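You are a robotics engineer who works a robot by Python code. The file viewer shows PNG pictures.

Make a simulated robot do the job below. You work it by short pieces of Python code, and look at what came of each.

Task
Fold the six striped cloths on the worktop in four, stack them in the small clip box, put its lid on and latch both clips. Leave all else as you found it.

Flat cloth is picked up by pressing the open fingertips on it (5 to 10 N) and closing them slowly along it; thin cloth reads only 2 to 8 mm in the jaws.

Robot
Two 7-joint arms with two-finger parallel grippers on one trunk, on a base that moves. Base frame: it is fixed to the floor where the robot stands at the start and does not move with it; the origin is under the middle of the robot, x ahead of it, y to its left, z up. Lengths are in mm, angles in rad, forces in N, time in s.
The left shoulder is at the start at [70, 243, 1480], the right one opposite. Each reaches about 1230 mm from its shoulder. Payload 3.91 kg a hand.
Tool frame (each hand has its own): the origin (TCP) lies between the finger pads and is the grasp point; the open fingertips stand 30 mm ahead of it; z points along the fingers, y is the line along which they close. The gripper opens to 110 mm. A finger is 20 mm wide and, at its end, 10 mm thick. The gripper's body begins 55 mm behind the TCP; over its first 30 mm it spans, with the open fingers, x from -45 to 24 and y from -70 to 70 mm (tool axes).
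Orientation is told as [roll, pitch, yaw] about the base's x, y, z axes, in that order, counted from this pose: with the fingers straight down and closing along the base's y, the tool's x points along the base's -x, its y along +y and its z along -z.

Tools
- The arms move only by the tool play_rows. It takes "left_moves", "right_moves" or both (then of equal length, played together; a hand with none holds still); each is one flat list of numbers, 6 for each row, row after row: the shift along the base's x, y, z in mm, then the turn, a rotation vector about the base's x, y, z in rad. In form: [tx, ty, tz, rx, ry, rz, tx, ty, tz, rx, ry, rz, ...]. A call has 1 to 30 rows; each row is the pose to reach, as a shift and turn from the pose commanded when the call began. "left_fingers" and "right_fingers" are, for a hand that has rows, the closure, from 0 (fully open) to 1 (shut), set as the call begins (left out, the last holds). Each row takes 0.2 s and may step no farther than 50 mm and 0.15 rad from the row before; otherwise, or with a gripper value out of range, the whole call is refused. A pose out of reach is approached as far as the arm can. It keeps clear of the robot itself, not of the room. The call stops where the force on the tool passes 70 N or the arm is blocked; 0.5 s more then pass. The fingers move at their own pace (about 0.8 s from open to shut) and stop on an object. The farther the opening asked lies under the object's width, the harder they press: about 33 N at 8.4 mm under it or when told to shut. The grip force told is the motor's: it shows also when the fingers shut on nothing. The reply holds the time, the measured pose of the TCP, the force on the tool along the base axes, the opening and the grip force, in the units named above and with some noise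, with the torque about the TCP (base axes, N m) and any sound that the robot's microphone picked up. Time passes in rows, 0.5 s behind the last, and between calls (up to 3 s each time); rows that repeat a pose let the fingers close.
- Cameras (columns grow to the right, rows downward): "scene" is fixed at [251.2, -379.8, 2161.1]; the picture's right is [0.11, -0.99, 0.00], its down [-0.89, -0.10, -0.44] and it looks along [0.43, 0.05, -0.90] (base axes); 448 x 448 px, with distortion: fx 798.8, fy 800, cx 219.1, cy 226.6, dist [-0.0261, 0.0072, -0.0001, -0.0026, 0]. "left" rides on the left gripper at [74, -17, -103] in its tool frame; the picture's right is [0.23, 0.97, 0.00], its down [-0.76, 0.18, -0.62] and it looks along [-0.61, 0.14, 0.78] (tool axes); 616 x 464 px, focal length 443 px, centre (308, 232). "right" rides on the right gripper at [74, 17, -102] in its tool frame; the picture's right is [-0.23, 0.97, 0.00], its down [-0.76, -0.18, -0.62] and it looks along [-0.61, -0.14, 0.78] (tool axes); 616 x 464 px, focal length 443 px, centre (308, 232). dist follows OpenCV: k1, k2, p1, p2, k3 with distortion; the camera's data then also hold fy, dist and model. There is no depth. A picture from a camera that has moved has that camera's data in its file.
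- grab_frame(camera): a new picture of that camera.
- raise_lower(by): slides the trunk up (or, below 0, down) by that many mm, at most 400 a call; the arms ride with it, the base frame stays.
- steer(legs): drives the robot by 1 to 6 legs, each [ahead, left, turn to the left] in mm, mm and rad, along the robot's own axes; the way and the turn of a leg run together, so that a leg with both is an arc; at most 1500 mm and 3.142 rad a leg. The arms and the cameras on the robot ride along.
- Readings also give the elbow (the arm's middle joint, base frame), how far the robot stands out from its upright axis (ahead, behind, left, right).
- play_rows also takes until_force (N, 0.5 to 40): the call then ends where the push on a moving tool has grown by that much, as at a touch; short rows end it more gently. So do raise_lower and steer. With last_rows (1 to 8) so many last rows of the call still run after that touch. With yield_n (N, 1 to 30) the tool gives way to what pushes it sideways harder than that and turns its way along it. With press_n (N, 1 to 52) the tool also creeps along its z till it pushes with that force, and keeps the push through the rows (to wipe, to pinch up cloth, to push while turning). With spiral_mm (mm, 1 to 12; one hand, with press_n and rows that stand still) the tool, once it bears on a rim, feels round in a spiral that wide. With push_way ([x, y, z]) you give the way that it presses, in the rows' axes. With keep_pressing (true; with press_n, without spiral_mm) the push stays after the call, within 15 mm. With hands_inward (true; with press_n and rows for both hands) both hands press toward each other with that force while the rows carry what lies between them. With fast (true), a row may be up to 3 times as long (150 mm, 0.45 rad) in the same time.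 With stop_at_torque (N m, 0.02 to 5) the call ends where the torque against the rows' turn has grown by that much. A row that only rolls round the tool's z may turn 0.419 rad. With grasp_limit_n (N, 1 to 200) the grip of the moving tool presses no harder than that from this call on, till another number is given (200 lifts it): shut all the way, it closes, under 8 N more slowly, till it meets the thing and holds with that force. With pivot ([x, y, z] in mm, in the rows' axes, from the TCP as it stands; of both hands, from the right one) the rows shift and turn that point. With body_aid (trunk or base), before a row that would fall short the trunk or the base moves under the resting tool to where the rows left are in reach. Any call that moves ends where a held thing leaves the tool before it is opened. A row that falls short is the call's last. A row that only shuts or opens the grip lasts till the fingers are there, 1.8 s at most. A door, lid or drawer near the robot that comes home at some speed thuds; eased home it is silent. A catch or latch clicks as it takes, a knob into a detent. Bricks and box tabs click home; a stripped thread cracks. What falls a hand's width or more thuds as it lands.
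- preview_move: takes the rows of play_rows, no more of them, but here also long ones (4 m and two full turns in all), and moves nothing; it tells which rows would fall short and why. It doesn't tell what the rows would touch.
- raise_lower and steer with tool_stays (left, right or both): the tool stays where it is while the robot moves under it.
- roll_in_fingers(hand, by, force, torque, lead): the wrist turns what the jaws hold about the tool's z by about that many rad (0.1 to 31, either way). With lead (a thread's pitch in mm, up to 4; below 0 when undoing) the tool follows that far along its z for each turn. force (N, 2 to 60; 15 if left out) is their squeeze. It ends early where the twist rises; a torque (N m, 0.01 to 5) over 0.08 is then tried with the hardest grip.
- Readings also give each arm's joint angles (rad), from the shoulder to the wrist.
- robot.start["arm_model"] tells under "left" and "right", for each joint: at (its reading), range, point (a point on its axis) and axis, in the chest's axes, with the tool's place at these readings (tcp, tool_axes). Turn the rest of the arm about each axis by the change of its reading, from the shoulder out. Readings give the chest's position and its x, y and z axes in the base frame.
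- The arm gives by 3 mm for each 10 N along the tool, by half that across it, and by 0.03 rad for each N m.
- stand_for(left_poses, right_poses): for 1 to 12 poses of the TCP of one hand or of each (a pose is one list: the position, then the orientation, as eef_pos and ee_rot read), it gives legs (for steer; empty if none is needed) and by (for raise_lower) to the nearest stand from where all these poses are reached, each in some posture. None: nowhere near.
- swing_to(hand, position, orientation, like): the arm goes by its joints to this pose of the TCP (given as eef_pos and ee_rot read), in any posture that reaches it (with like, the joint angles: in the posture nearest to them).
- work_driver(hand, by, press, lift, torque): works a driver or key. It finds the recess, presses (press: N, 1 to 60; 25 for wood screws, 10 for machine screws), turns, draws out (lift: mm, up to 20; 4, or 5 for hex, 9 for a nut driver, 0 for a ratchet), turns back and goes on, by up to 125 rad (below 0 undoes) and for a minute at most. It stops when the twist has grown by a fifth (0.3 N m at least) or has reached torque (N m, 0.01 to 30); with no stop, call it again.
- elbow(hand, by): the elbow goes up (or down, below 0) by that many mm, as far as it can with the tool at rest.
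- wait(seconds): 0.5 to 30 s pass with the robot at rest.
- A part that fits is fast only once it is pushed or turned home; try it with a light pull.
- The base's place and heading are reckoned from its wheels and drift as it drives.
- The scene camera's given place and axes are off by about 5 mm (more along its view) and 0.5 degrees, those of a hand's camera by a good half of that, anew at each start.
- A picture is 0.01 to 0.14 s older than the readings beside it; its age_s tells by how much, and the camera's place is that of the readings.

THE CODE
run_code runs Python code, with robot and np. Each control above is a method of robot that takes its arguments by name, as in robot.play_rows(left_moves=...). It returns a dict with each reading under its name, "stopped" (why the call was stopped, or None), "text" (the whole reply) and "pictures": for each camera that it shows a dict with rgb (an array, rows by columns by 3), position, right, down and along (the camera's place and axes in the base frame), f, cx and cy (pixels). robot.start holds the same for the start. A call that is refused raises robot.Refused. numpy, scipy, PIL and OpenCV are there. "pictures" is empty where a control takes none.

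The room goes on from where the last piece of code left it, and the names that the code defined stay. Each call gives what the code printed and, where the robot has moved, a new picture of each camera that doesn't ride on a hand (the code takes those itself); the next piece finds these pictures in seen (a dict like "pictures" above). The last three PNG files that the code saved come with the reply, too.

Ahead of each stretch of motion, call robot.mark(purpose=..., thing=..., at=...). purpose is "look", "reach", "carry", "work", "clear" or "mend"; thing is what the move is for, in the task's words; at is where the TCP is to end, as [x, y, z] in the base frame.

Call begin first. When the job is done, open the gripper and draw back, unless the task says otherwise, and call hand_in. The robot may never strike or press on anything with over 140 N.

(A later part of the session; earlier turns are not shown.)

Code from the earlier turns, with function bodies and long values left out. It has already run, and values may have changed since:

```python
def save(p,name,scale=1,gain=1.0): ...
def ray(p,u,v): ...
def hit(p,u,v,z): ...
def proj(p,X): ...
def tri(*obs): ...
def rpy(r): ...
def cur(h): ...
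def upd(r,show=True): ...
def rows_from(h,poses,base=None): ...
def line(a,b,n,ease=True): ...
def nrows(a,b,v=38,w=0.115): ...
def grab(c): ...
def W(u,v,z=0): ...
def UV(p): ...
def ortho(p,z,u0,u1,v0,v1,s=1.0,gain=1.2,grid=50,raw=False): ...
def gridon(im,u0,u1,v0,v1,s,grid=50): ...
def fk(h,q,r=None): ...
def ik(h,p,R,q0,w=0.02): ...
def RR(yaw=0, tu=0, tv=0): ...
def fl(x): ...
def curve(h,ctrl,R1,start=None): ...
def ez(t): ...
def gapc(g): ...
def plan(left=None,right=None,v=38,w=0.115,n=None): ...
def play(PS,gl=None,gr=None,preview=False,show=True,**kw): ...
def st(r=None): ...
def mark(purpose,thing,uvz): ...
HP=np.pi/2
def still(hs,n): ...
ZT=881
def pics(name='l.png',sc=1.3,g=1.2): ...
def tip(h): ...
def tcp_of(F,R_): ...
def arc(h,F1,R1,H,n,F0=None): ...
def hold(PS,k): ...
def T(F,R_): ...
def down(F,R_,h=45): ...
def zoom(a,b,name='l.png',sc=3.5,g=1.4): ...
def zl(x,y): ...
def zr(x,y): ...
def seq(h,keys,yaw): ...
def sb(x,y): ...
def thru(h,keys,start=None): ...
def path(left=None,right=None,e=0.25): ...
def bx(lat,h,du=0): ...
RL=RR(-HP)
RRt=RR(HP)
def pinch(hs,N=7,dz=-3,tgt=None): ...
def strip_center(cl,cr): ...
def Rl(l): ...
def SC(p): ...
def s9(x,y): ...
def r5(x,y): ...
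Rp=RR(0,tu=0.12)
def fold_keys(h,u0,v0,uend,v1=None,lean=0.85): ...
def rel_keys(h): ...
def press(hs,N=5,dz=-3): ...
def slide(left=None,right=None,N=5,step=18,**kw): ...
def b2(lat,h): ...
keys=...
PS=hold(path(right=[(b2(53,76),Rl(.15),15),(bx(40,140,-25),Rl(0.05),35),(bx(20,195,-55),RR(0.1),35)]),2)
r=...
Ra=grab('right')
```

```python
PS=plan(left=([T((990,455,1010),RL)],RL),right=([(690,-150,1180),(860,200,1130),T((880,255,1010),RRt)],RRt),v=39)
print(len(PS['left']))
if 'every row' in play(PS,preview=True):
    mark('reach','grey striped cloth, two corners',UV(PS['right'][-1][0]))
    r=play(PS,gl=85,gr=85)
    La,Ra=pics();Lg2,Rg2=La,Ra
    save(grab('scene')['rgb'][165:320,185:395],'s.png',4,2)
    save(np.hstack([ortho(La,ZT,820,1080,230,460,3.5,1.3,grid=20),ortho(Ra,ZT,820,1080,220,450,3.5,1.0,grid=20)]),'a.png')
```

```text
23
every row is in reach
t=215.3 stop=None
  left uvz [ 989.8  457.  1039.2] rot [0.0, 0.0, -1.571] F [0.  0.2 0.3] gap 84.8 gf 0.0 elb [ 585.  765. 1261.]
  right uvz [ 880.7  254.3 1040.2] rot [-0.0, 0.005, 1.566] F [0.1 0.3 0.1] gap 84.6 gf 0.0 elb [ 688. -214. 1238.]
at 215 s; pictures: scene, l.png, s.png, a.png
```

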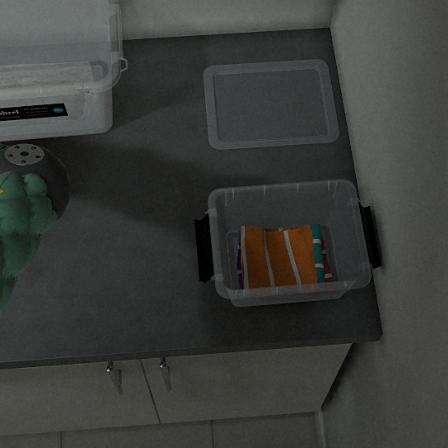

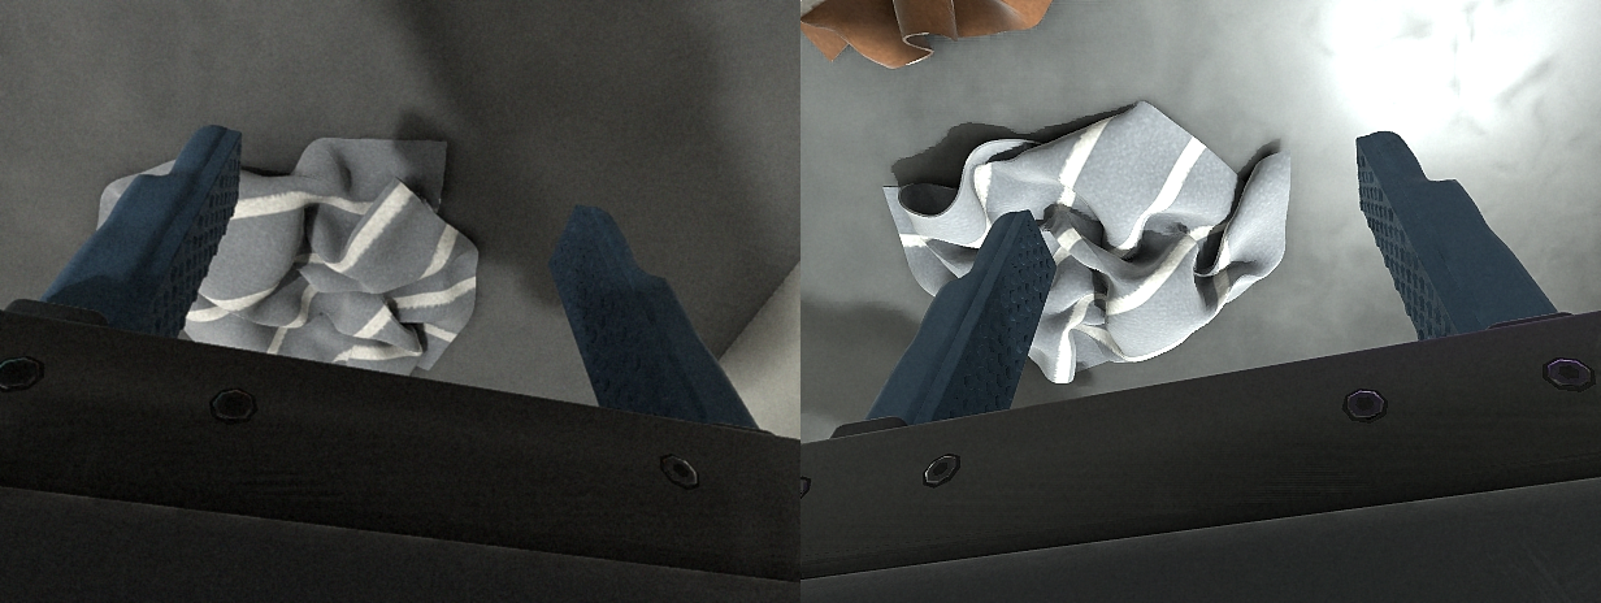

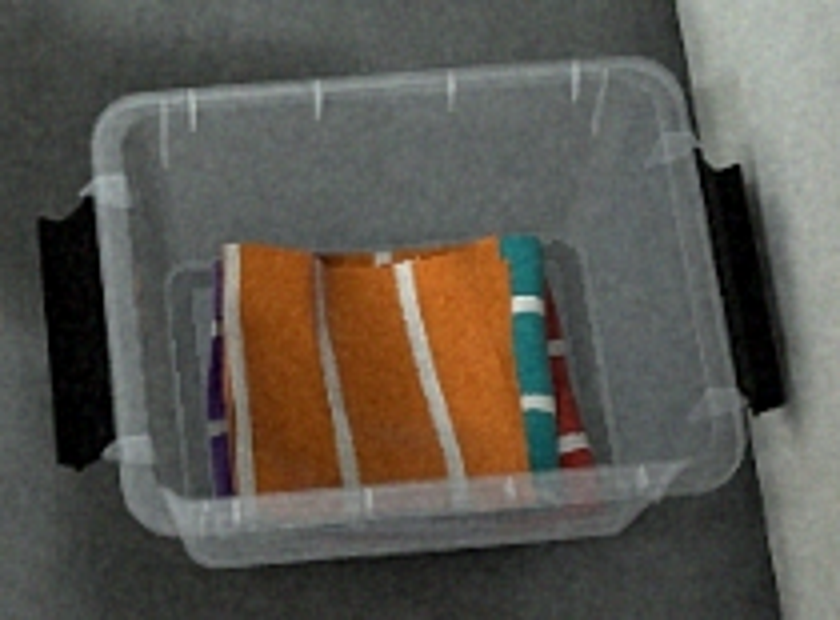

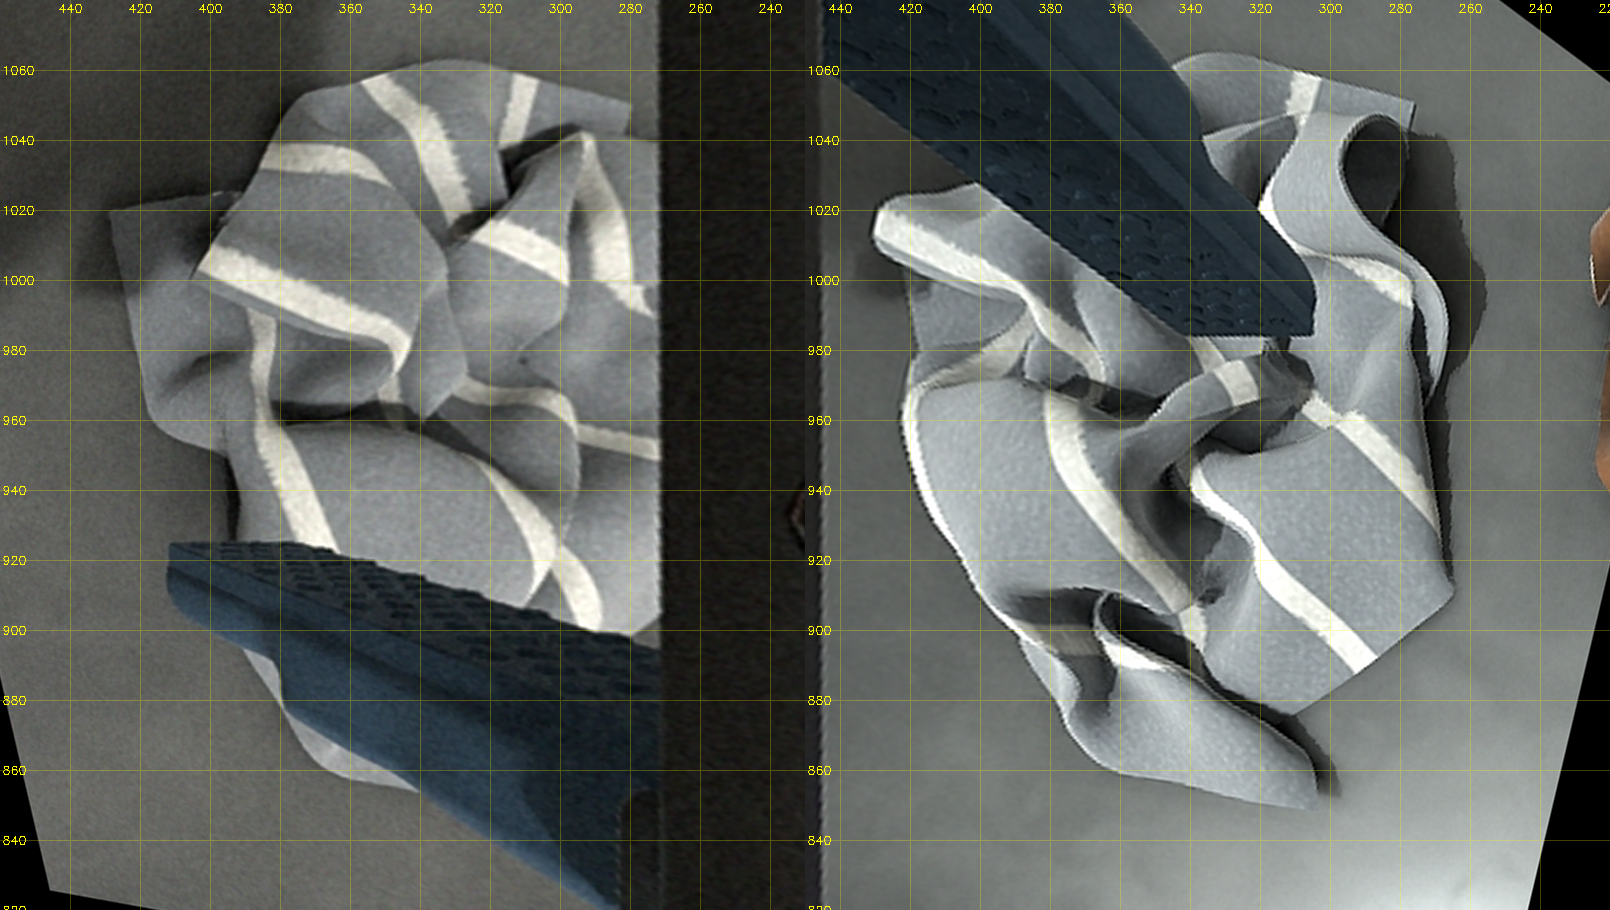

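```python
RLg=RR(-HP-1.35);RRg=RR(HP-0.17)
PS=plan(left=([(1017,432,1020),T((1015,426,935),RLg),T((1015,425,889),RLg)],RLg),right=down((858,313,889),RRg,70),w=0.12)
print(len(PS['left']))
if 'every row' in play(PS,preview=True):
    mark('reach','grey striped cloth, two corners',UV(PS['right'][-1][0]))
    r=play(PS,gl=0,gr=0,show=False)
    r=press(('left','right'))
    La,Ra=pics()
```

```text
12
every row is in reach
t=219.4 stop=None
  left uvz [1015.4  425.2  911.2] rot [0.002, -0.003, -2.92] F [-1.1  0.7  6.9] gap 0.0 gf 0.2 elb [ 617.  712. 1240.]
  right uvz [858.5 313.2 913. ] rot [0.002, -0.004, 1.4] F [ 0.3 -0.1  5.4] gap 0.0 gf 23.1 elb [ 665. -151. 1173.]
at 219 s; pictures: scene, l.png
```

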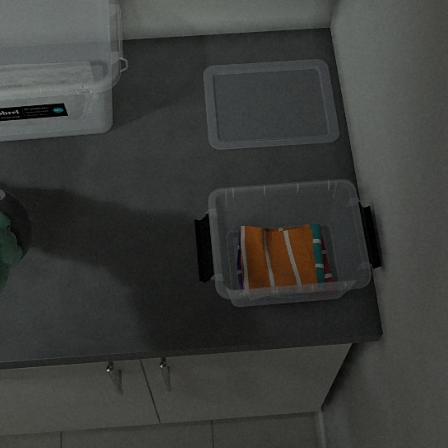

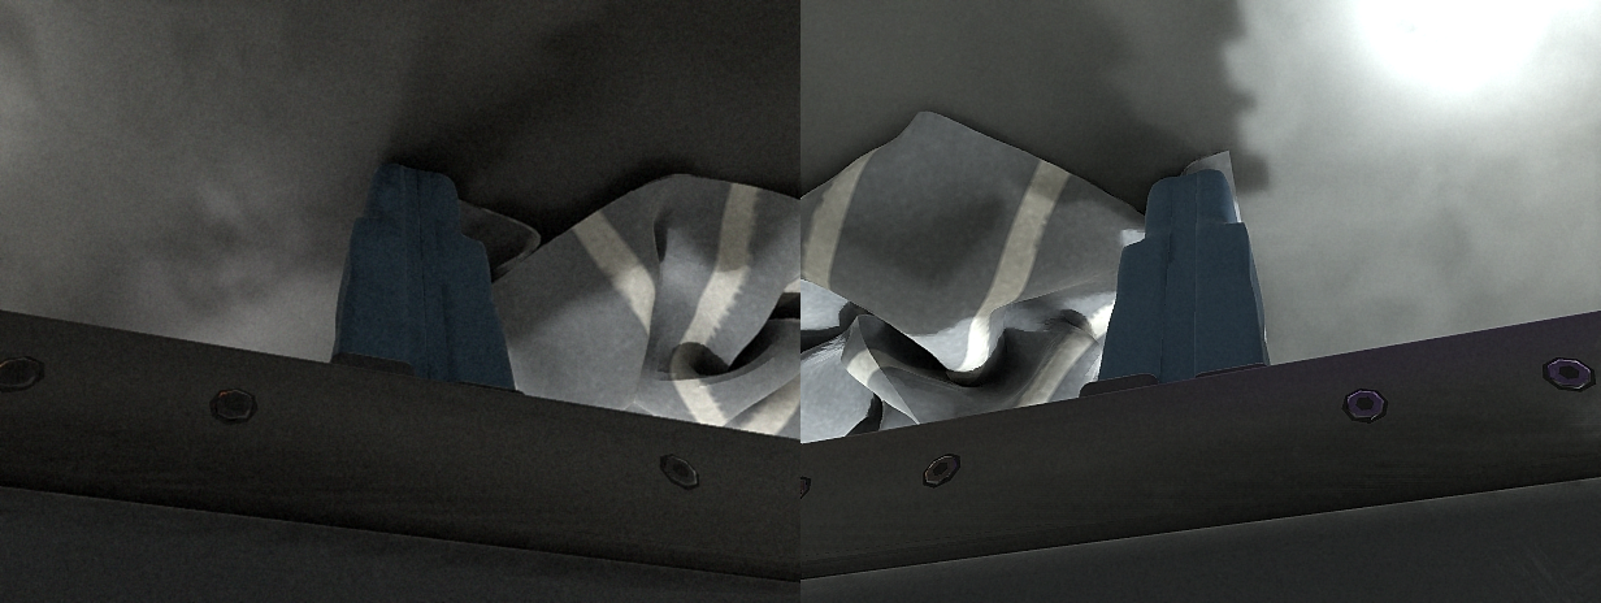

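```python
mark('work','grey striped cloth, spread it',(626,318,912))
r=slide(left=[(985,470,RR(-HP-1.0)),(915,510,RR(-HP-0.6)),(835,528,RR(-HP-0.3))],right=[(840,312,RR(HP-0.15)),(810,312,RR(HP-0.1)),(770,314,RR(HP-0.05))],step=18)
La,Ra=pics(g=1.3)
```

```text
t=222.5 stop=None
  left uvz [835.4 527.6 911.3] rot [0.0, 0.002, -1.873] F [ 1.3 -0.3  6.1] gap 0.0 gf 0.1 elb [ 467.  845. 1243.]
  right uvz [769.9 314.2 913. ] rot [-0.005, 0.0, 1.518] F [0.7 0.1 4.7] gap 0.0 gf 22.4 elb [ 647. -174. 1157.]
at 223 s; pictures: scene, l.png
```

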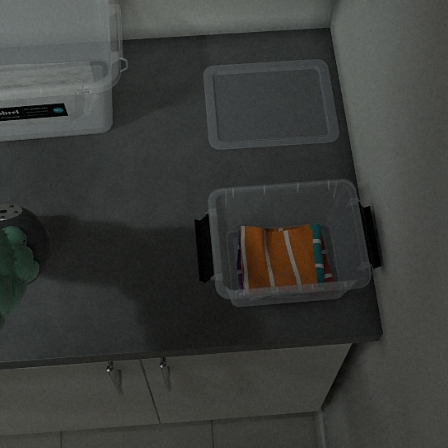

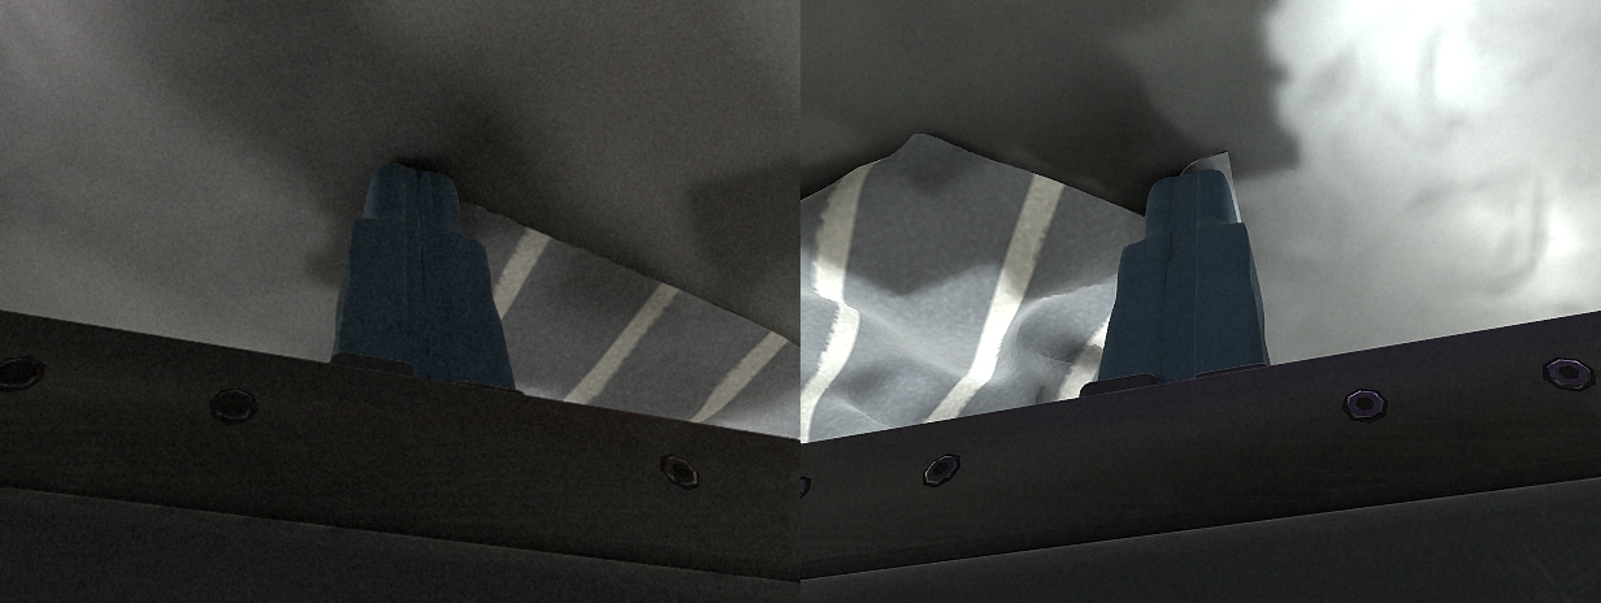

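```python
print(UV(hit(Ra,1228/1.3-616,152/1.3,884)),UV(hit(Ra,1144/1.3-616,216/1.3,883)),UV(hit(Ra,1035/1.3-616,172/1.3,883)))
u,v,z=tip('right');Rr_=cur('right')[1]
mark('mend','grey striped cloth, right corner',(u-7,v-8,912))
r=play(path(right=[((u-1,v-1,z+8),Rr_,8),((u-6,v-7,z+9),Rr_,8),((u-7,v-8,z+4),Rr_,6)]),show=False)
r=press(('right',))
Ra=grab('right');save(Ra,'r.png',2,1.1)
```

```text
[759.3 301.4 884. ] [785.3 313.1 883. ] [807.4 293.6 883. ]
t=224.5 stop=None
  left uvz [835.4 527.6 911.3] rot [-0.002, 0.002, -1.873] F [0.5 0.  6.4] gap 0.0 gf 0.0 elb [ 467.  844. 1243.]
  right uvz [762.5 305.6 911.8] rot [-0.002, 0.0, 1.52] F [-0.7 -0.9  7.1] gap 0.0 gf 22.9 elb [ 643. -183. 1155.]
at 225 s; pictures: scene, r.png
```

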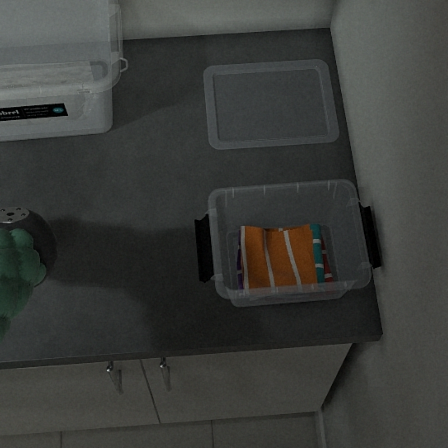

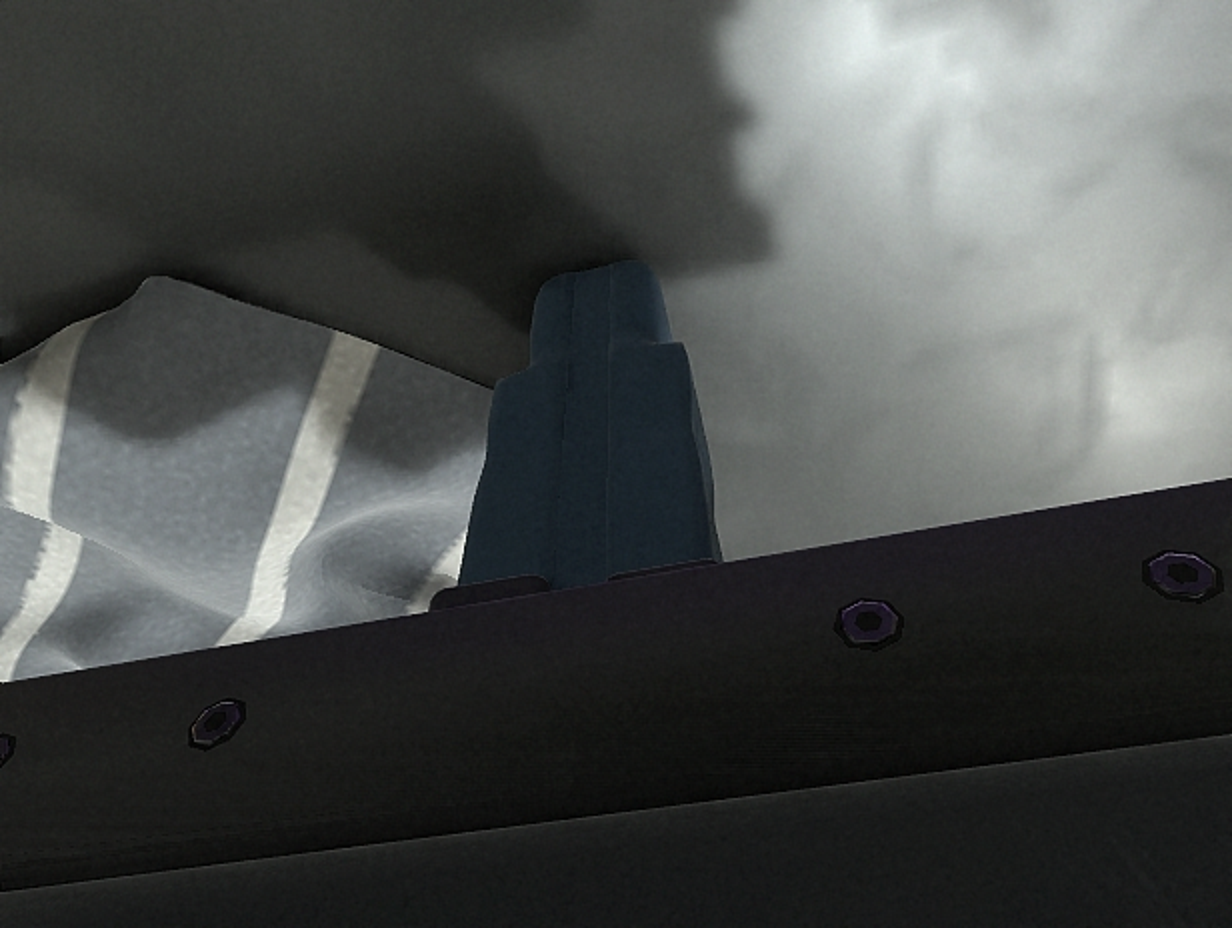

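```python
mark('work','grey striped cloth, spread it',(614,306,912))
r=slide(left=[(760,536,RR(-HP-0.2)),(685,542,RR(-HP-0.08)),(612,545,RL)],right=[(705,306,RRt),(655,306,RRt),(614,306,RRt)],step=20)
La,Ra=pics('r.png',g=1.3)
PS=plan(left=([(612,545,1000),(745,595,1110)],RL),right=([(614,306,1000),(745,265,1110)],RRt))
mark('reach','grey striped cloth, ends of the middle line',(745,265,1110))
r=play(PS)
La,Ra=pics()
save(np.hstack([ortho(La,ZT,580,980,240,620,2),ortho(Ra,ZT,580,980,240,620,2,1.0)]),'a.png')
```

```text
t=227.4 stop=None
  left uvz [610.6 545.5 911.3] rot [0.005, -0.005, -1.569] F [ 0.8 -0.2  4.7] gap 0.0 gf 0.0 elb [ 338.  920. 1301.]
  right uvz [614.2 306.4 911.7] rot [0.002, -0.005, 1.569] F [1.  0.3 6. ] gap 0.0 gf 23.1 elb [ 605. -199. 1117.]
t=229.9 stop=None
  left uvz [ 746.   594.5 1108.2] rot [-0.005, 0.003, -1.569] F [-0.  -0.2  0.3] gap 0.0 gf 0.0 elb [ 372.  928. 1358.]
  right uvz [ 744.9  264.1 1106.8] rot [0.004, 0.005, 1.578] F [-0.1  0.   0.2] gap 0.0 gf 22.7 elb [ 674. -230. 1223.]
at 230 s; pictures: scene, r.png, l.png, a.png
```

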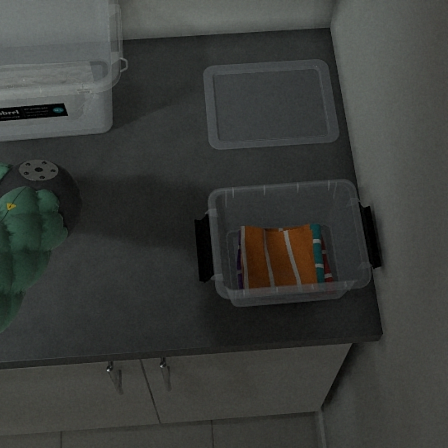

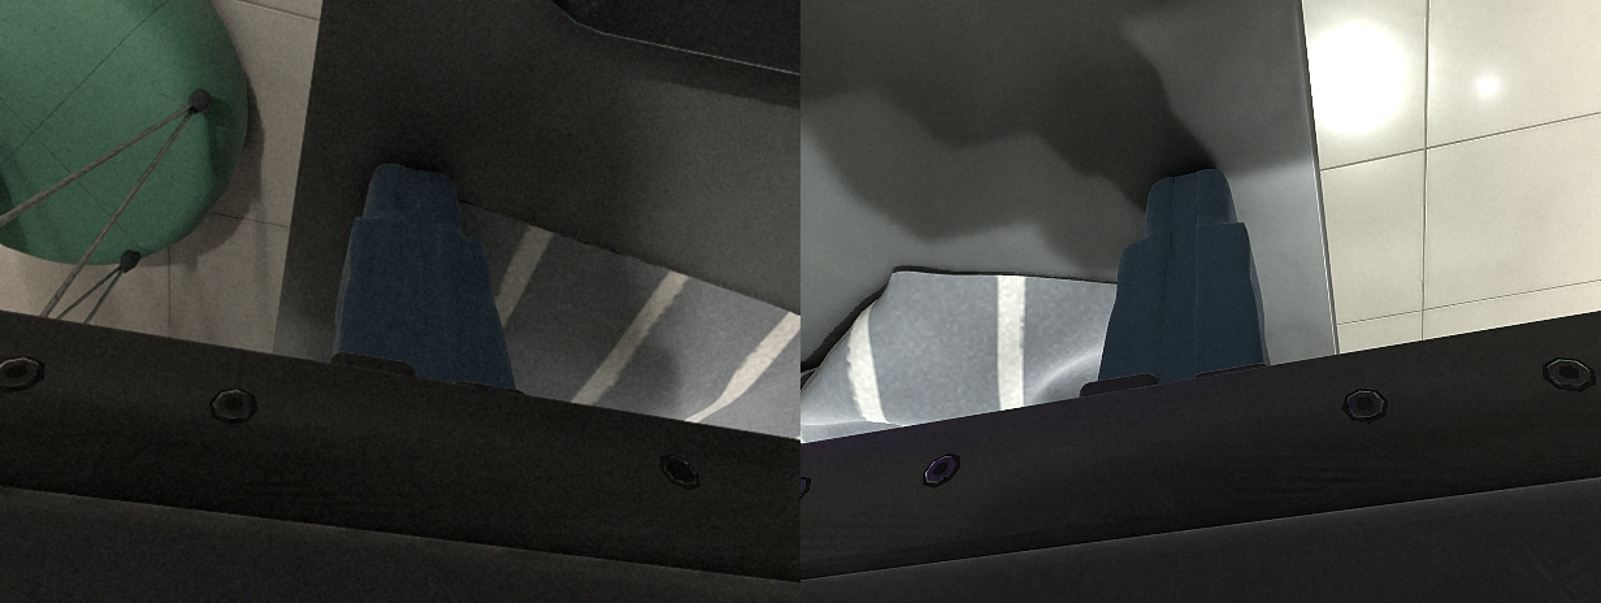

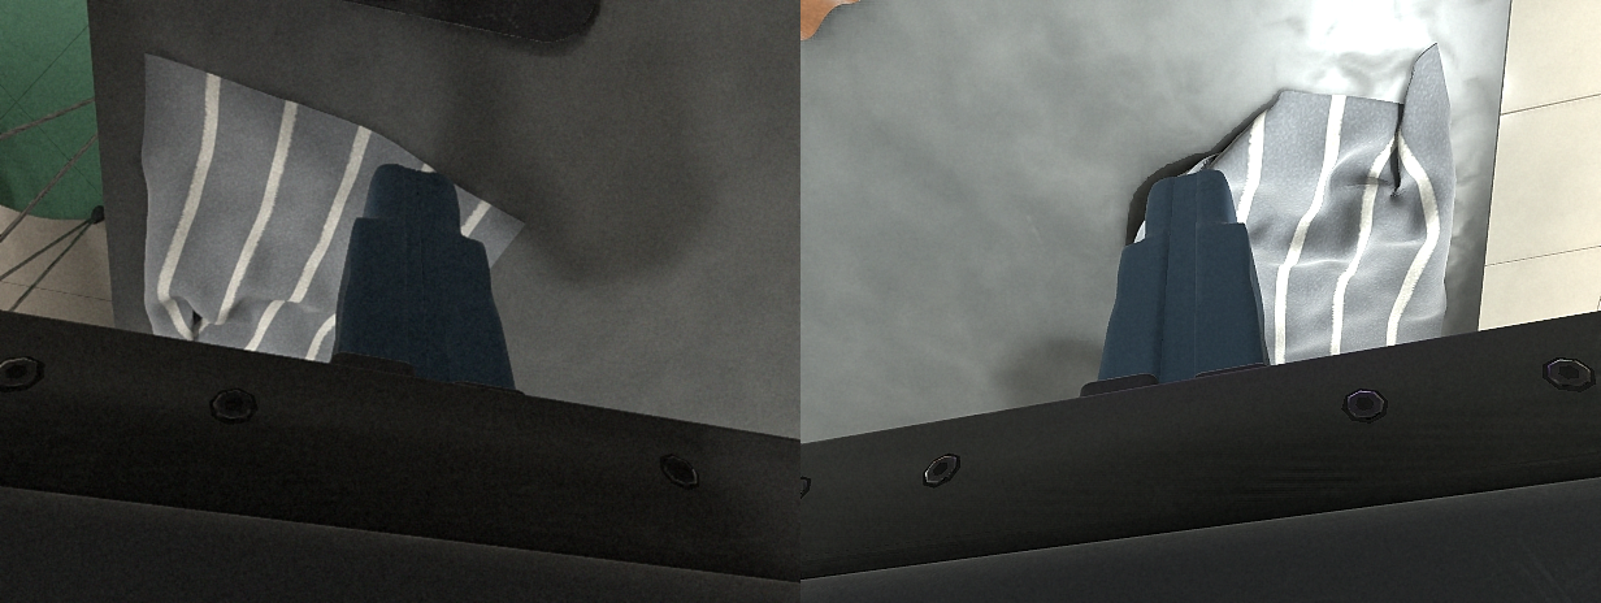

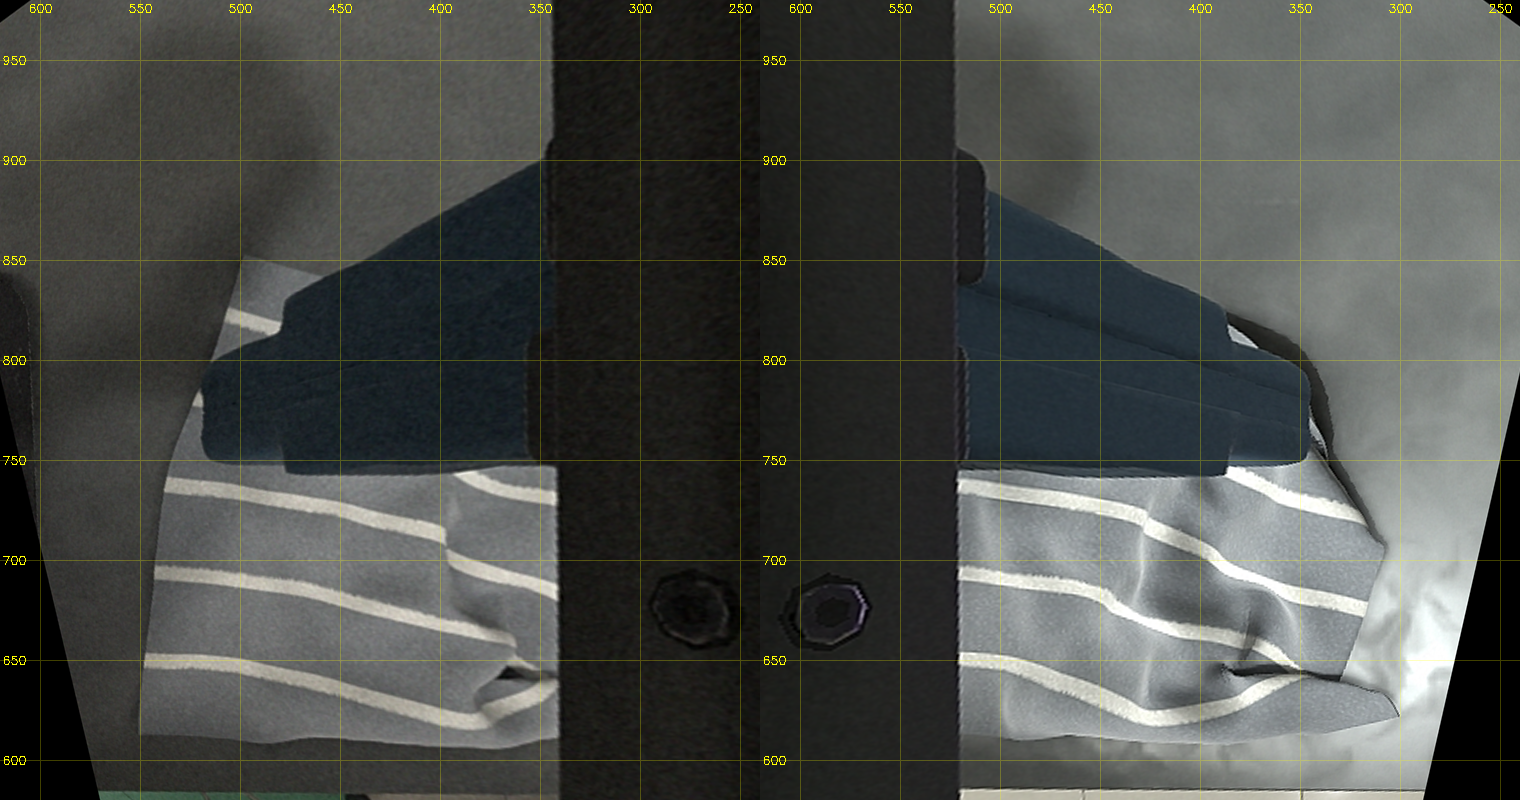

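```python
r=play(still(('left','right'),2),gl=100,gr=100,show=False)
La,Ra=grab('left'),grab('right');Lg3,Rg3=La,Ra
save(np.hstack([ortho(La,ZT,580,900,280,580,2.6,1.4,grid=20),ortho(Ra,ZT,580,900,270,560,2.6,1.0,grid=20)]),'a.png')
save(Ra['rgb'][20:290,200:520],'r.png',4,1.0)
```

```text
at 231 s; pictures: scene, a.png, r.png
```

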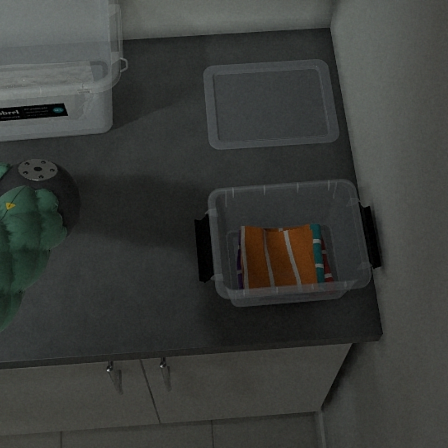

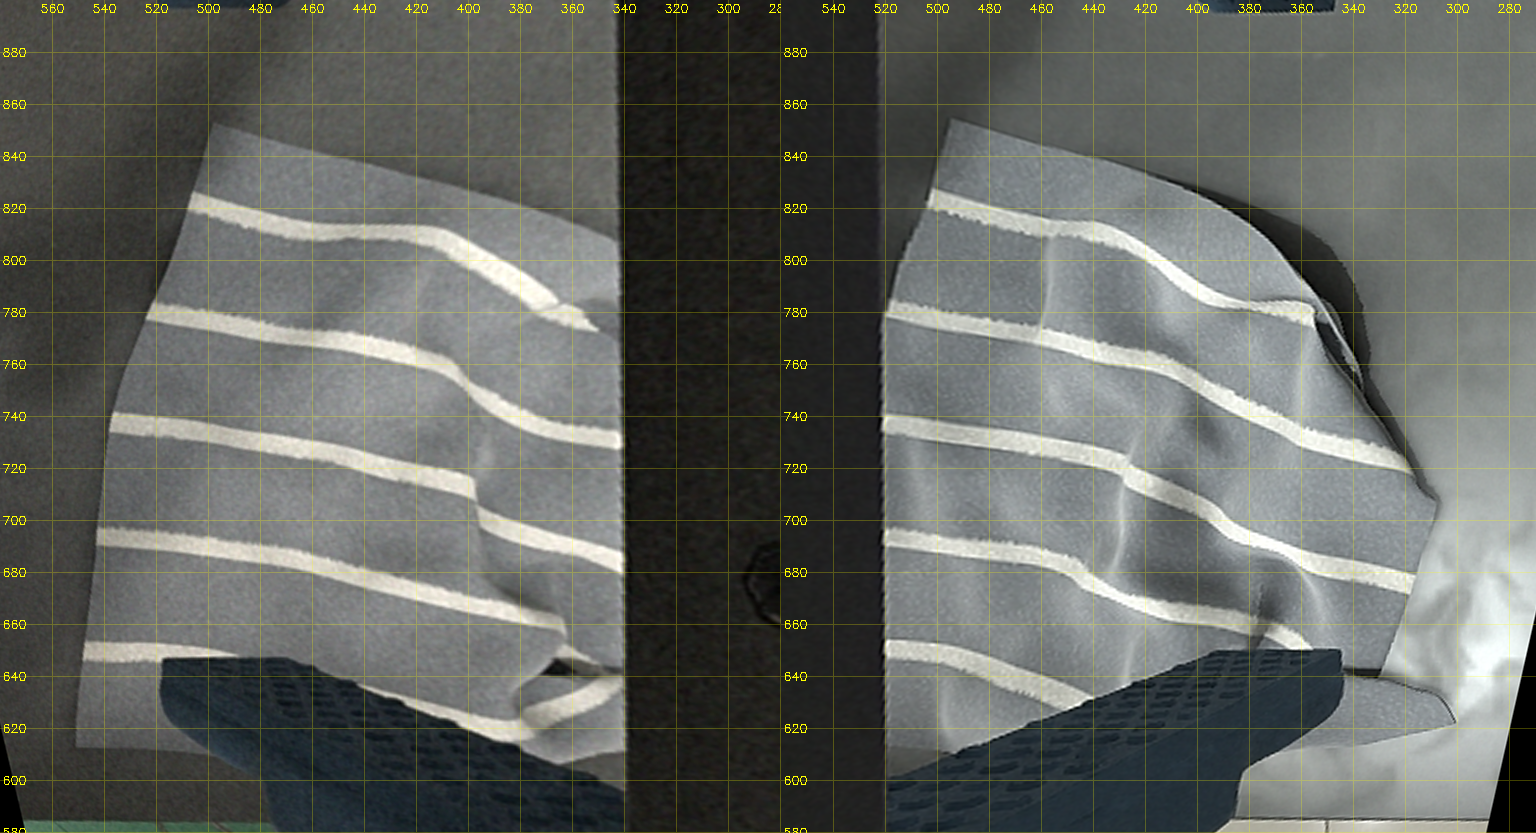

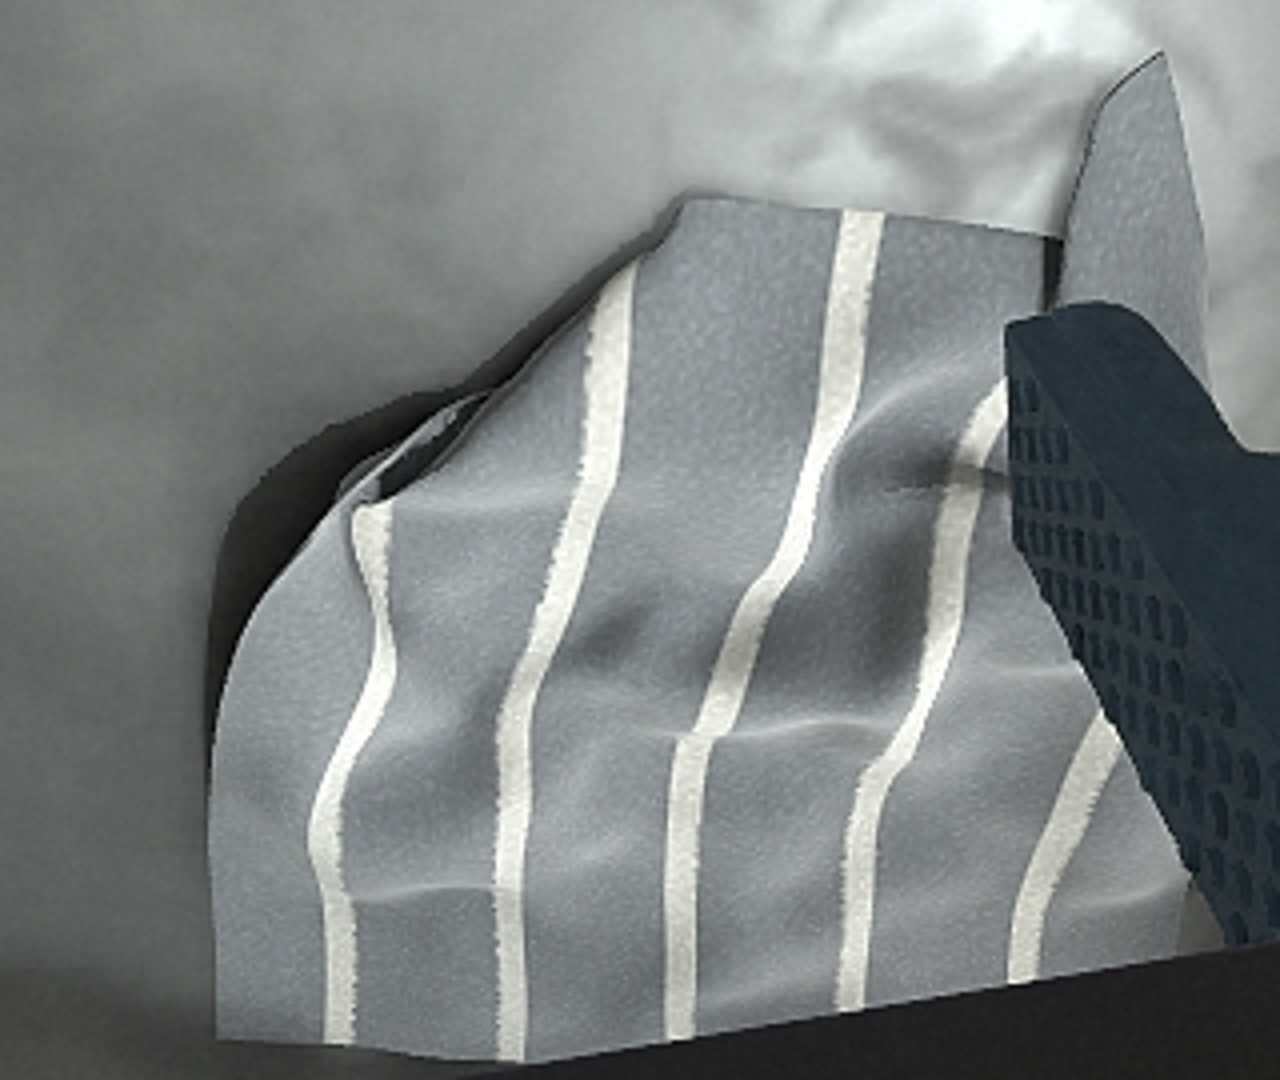

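```python
PS=plan(left=down((639.5,534,889),RL,70),right=down((628,311,888),RRt,70),n=8)
mark('reach','grey striped cloth, near corners',UV(PS['right'][-1][0]))
r=play(PS,gl=32,gr=36,show=False)
La,Ra=grab('left'),grab('right');zoom(La,Ra,'r.png',g=1.1)
save(ortho(Ra,ZT,580,720,270,380,5,1.0,grid=10),'a.png')
```

```text
at 234 s; pictures: scene, r.png, a.png
```

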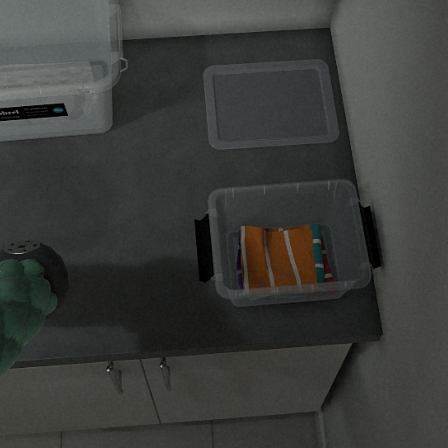

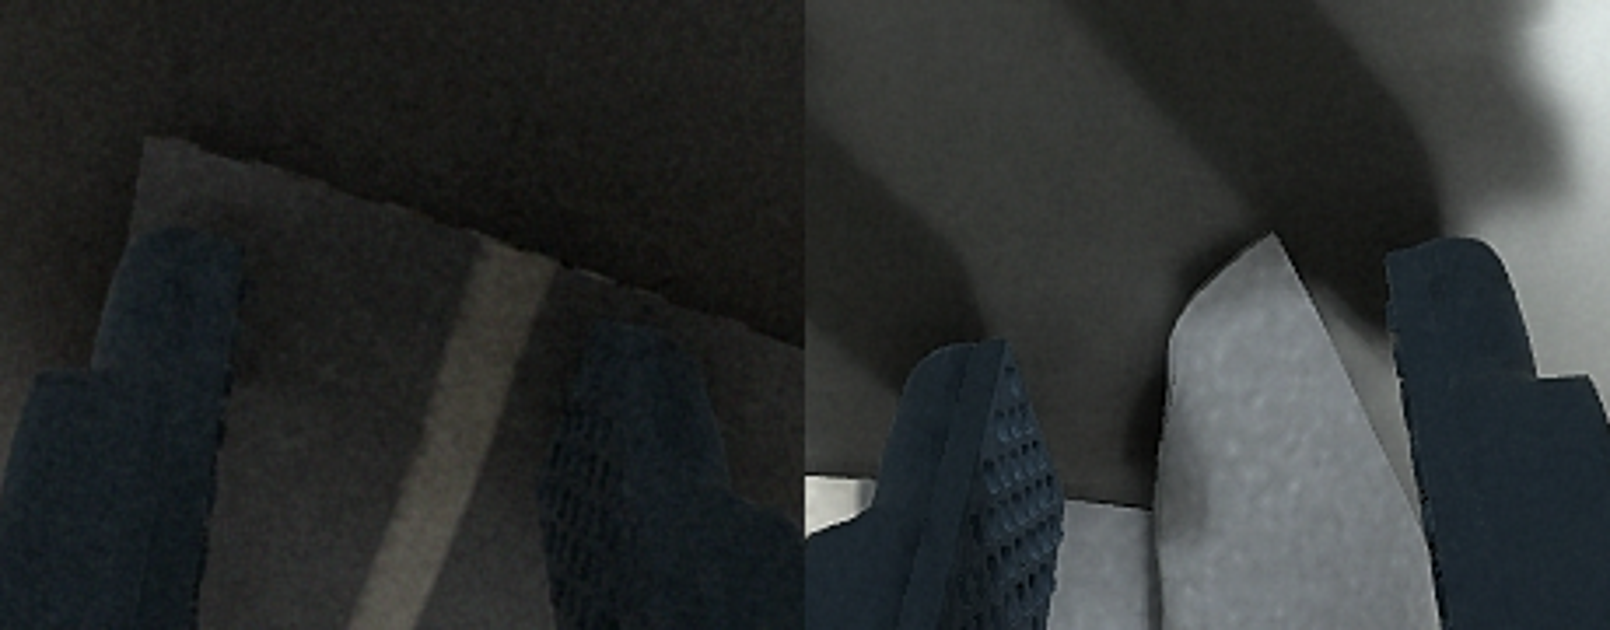

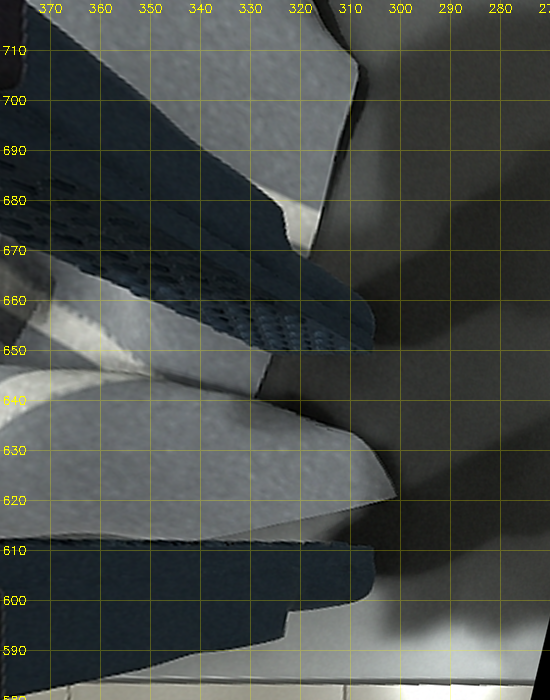

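```python
mark('work','grey striped cloth, pinch the near corners',(627,311,911))
r=pinch(('left','right'),N=6,tgt={'left':(640.5,534,915.5),'right':(627,311,914.5)})
La,Ra=grab('left'),grab('right');zoom(La,Ra,'r.png',g=1.3)
if min(r['left_finger_gap'],r['right_finger_gap'])>1.4:
    l,rr=tip('left'),tip('right')
    PS=path(left=[((655,533,950),RL,25),((760,530,1080),RL,34),((890,530,1140),RL,30)],right=[((648,311,965),RRt,25),((758,309,1108),RRt,34),((890,309,1168),RRt,30)])
    if 'every row' in play(PS,preview=True):
        mark('work','grey striped cloth, let it hang out',UV(PS['right'][-1][0]))
        r=play(PS)
        La,Ra=pics()
```

```text
press [7.7, 6.0]
t=240.8 stop=None
  left uvz [640.9 533.9 911.5] rot [0.003, 0.0, -1.574] F [-1.   0.5  7.1] gap 0.0 gf 8.1 elb [ 356.  908. 1282.]
  right uvz [627.4 311.2 910.1] rot [0.0, 0.0, 1.573] F [ 0.3 -1.   4.8] gap 2.4 gf 32.6 elb [ 607. -193. 1117.]
at 241 s; pictures: scene, r.png
```

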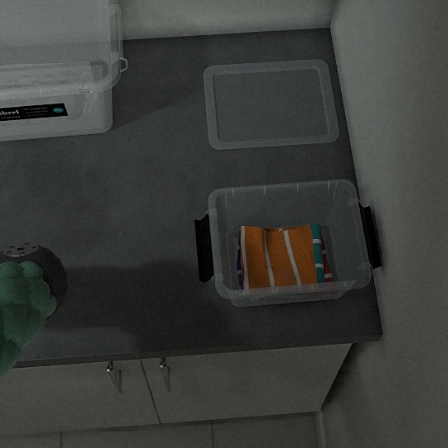

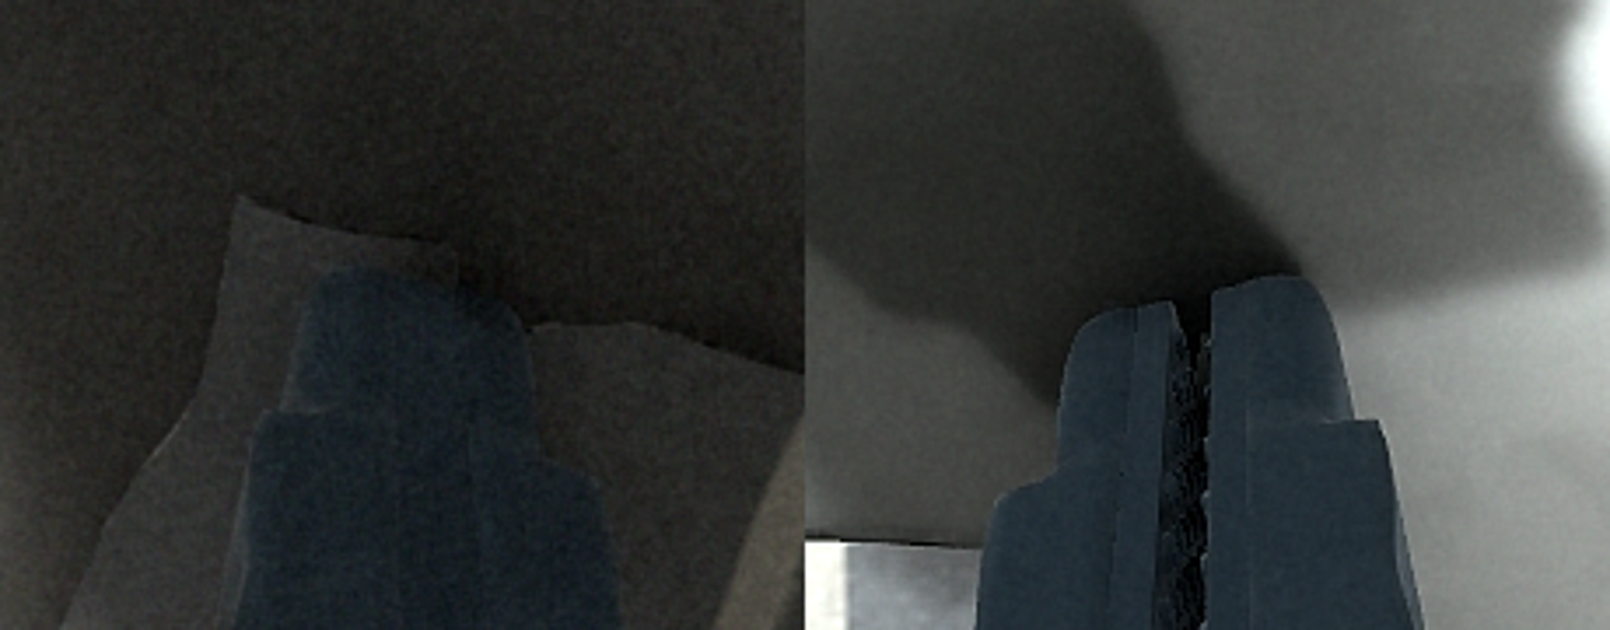

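```python
La0=grab('left')
mark('mend','grey striped cloth, left corner',(640,534,911))
r=play(still(('left',),2),gl=34,press_n=6)
La=grab('left');save(np.hstack([La0['rgb'][40:300,170:470],La['rgb'][40:300,170:470]]),'l.png',2.7,2.5)
```

```text
t=241.8 stop=None
  left uvz [641.7 533.9 911.5] rot [0.003, 0.0, -1.574] F [1.6 0.3 8.1] gap 33.6 gf 0.0 elb [ 356.  908. 1282.]
  right uvz [627.4 311.2 910.1] rot [0.0, 0.0, 1.573] F [ 0.1 -0.8  4.1] gap 2.4 gf 33.0 elb [ 607. -193. 1117.]
at 242 s; pictures: scene, l.png
```

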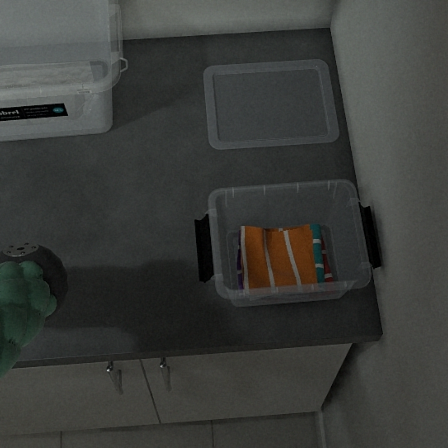

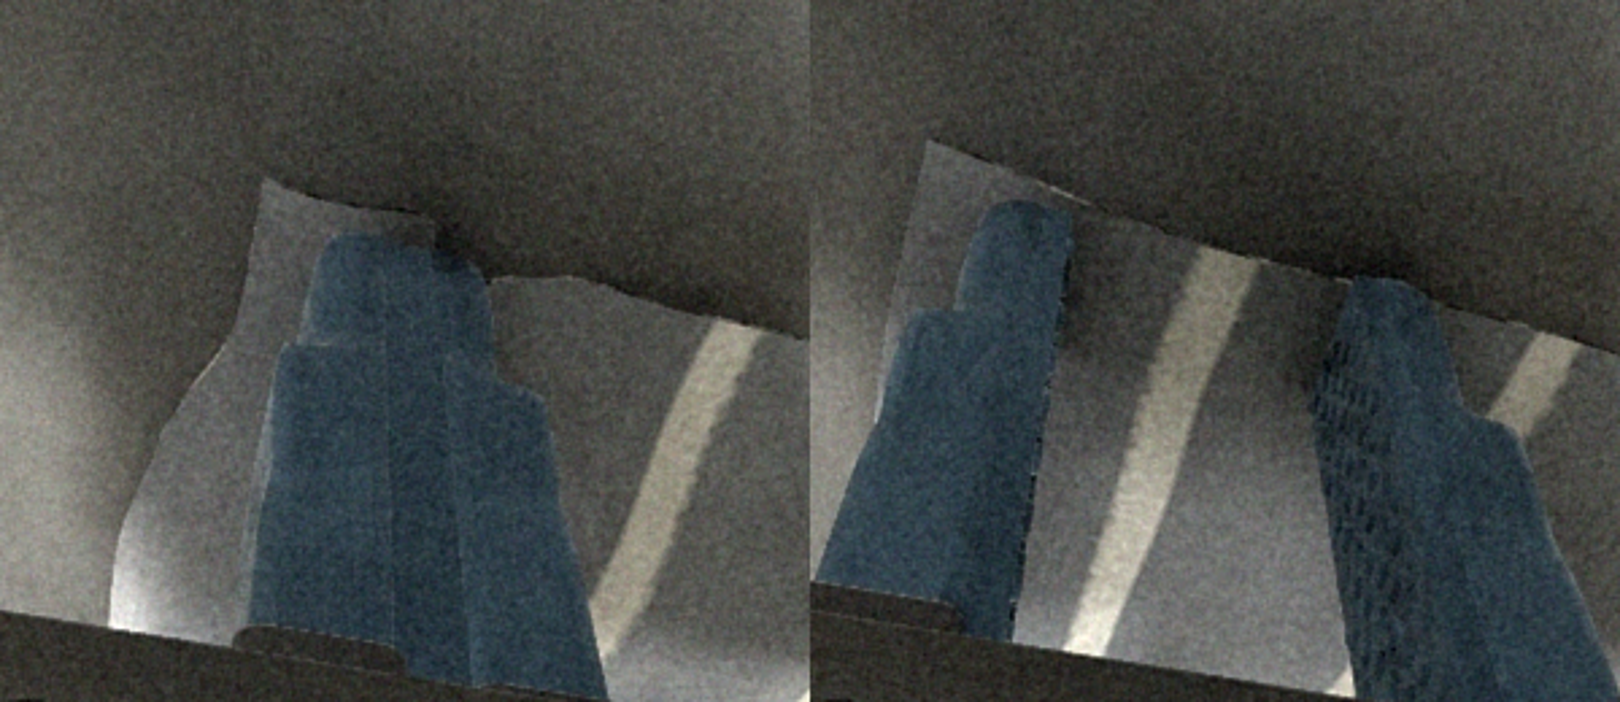

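```python
u,v,z=tip('left')
r=play(path(left=[((u,v,z+6),RL,6),((u-2,v-5,z+6),RL,6)]),show=False)
r=pinch(('left',),N=7)
La,Ra=grab('left'),grab('right');zoom(La,Ra,'r.png',g=1.8)
def hang():
    l,rr=tip('left'),tip('right');vl=l[1]-1.5;vr=rr[1]+0.5
    PS=path(left=[((655,vl,950),RL,25),((760,vl,1080),RL,34),((890,vl,1140),RL,30)],right=[((648,vr,965),RRt,25),((758,vr,1108),RRt,34),((890,vr,1168),RRt,30)])
    if 'every row' in play(PS,preview=True):
        mark('work','grey striped cloth, let it hang out',UV(PS['right'][-1][0]))
        play(PS)
if min(r['left_finger_gap'],r['right_finger_gap'])>1.4:
    hang();La,Ra=pics()
```

```text
press [7.1]
t=245.7 stop=None
  left uvz [639.4 529.1 911.5] rot [-0.002, 0.004, -1.569] F [-0.7 -0.1  7. ] gap 2.2 gf 32.7 elb [ 357.  906. 1278.]
  right uvz [627.4 311.2 910.1] rot [0.0, 0.0, 1.573] F [ 0.7 -0.3  4.2] gap 2.4 gf 33.0 elb [ 607. -193. 1117.]
every row is in reach
t=249.6 stop=None
  left uvz [ 889.9  527.3 1167.6] rot [0.003, 0.002, -1.569] F [ 0.1 -0.2  0.2] gap 2.2 gf 33.2 elb [ 505.  855. 1309.]
  right uvz [ 890.9  310.1 1195.2] rot [0.0, 0.0, 1.564] F [ 0.1 -0.   0.3] gap 2.4 gf 33.1 elb [ 730. -164. 1304.]
at 250 s; pictures: scene, r.png, l.png
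```

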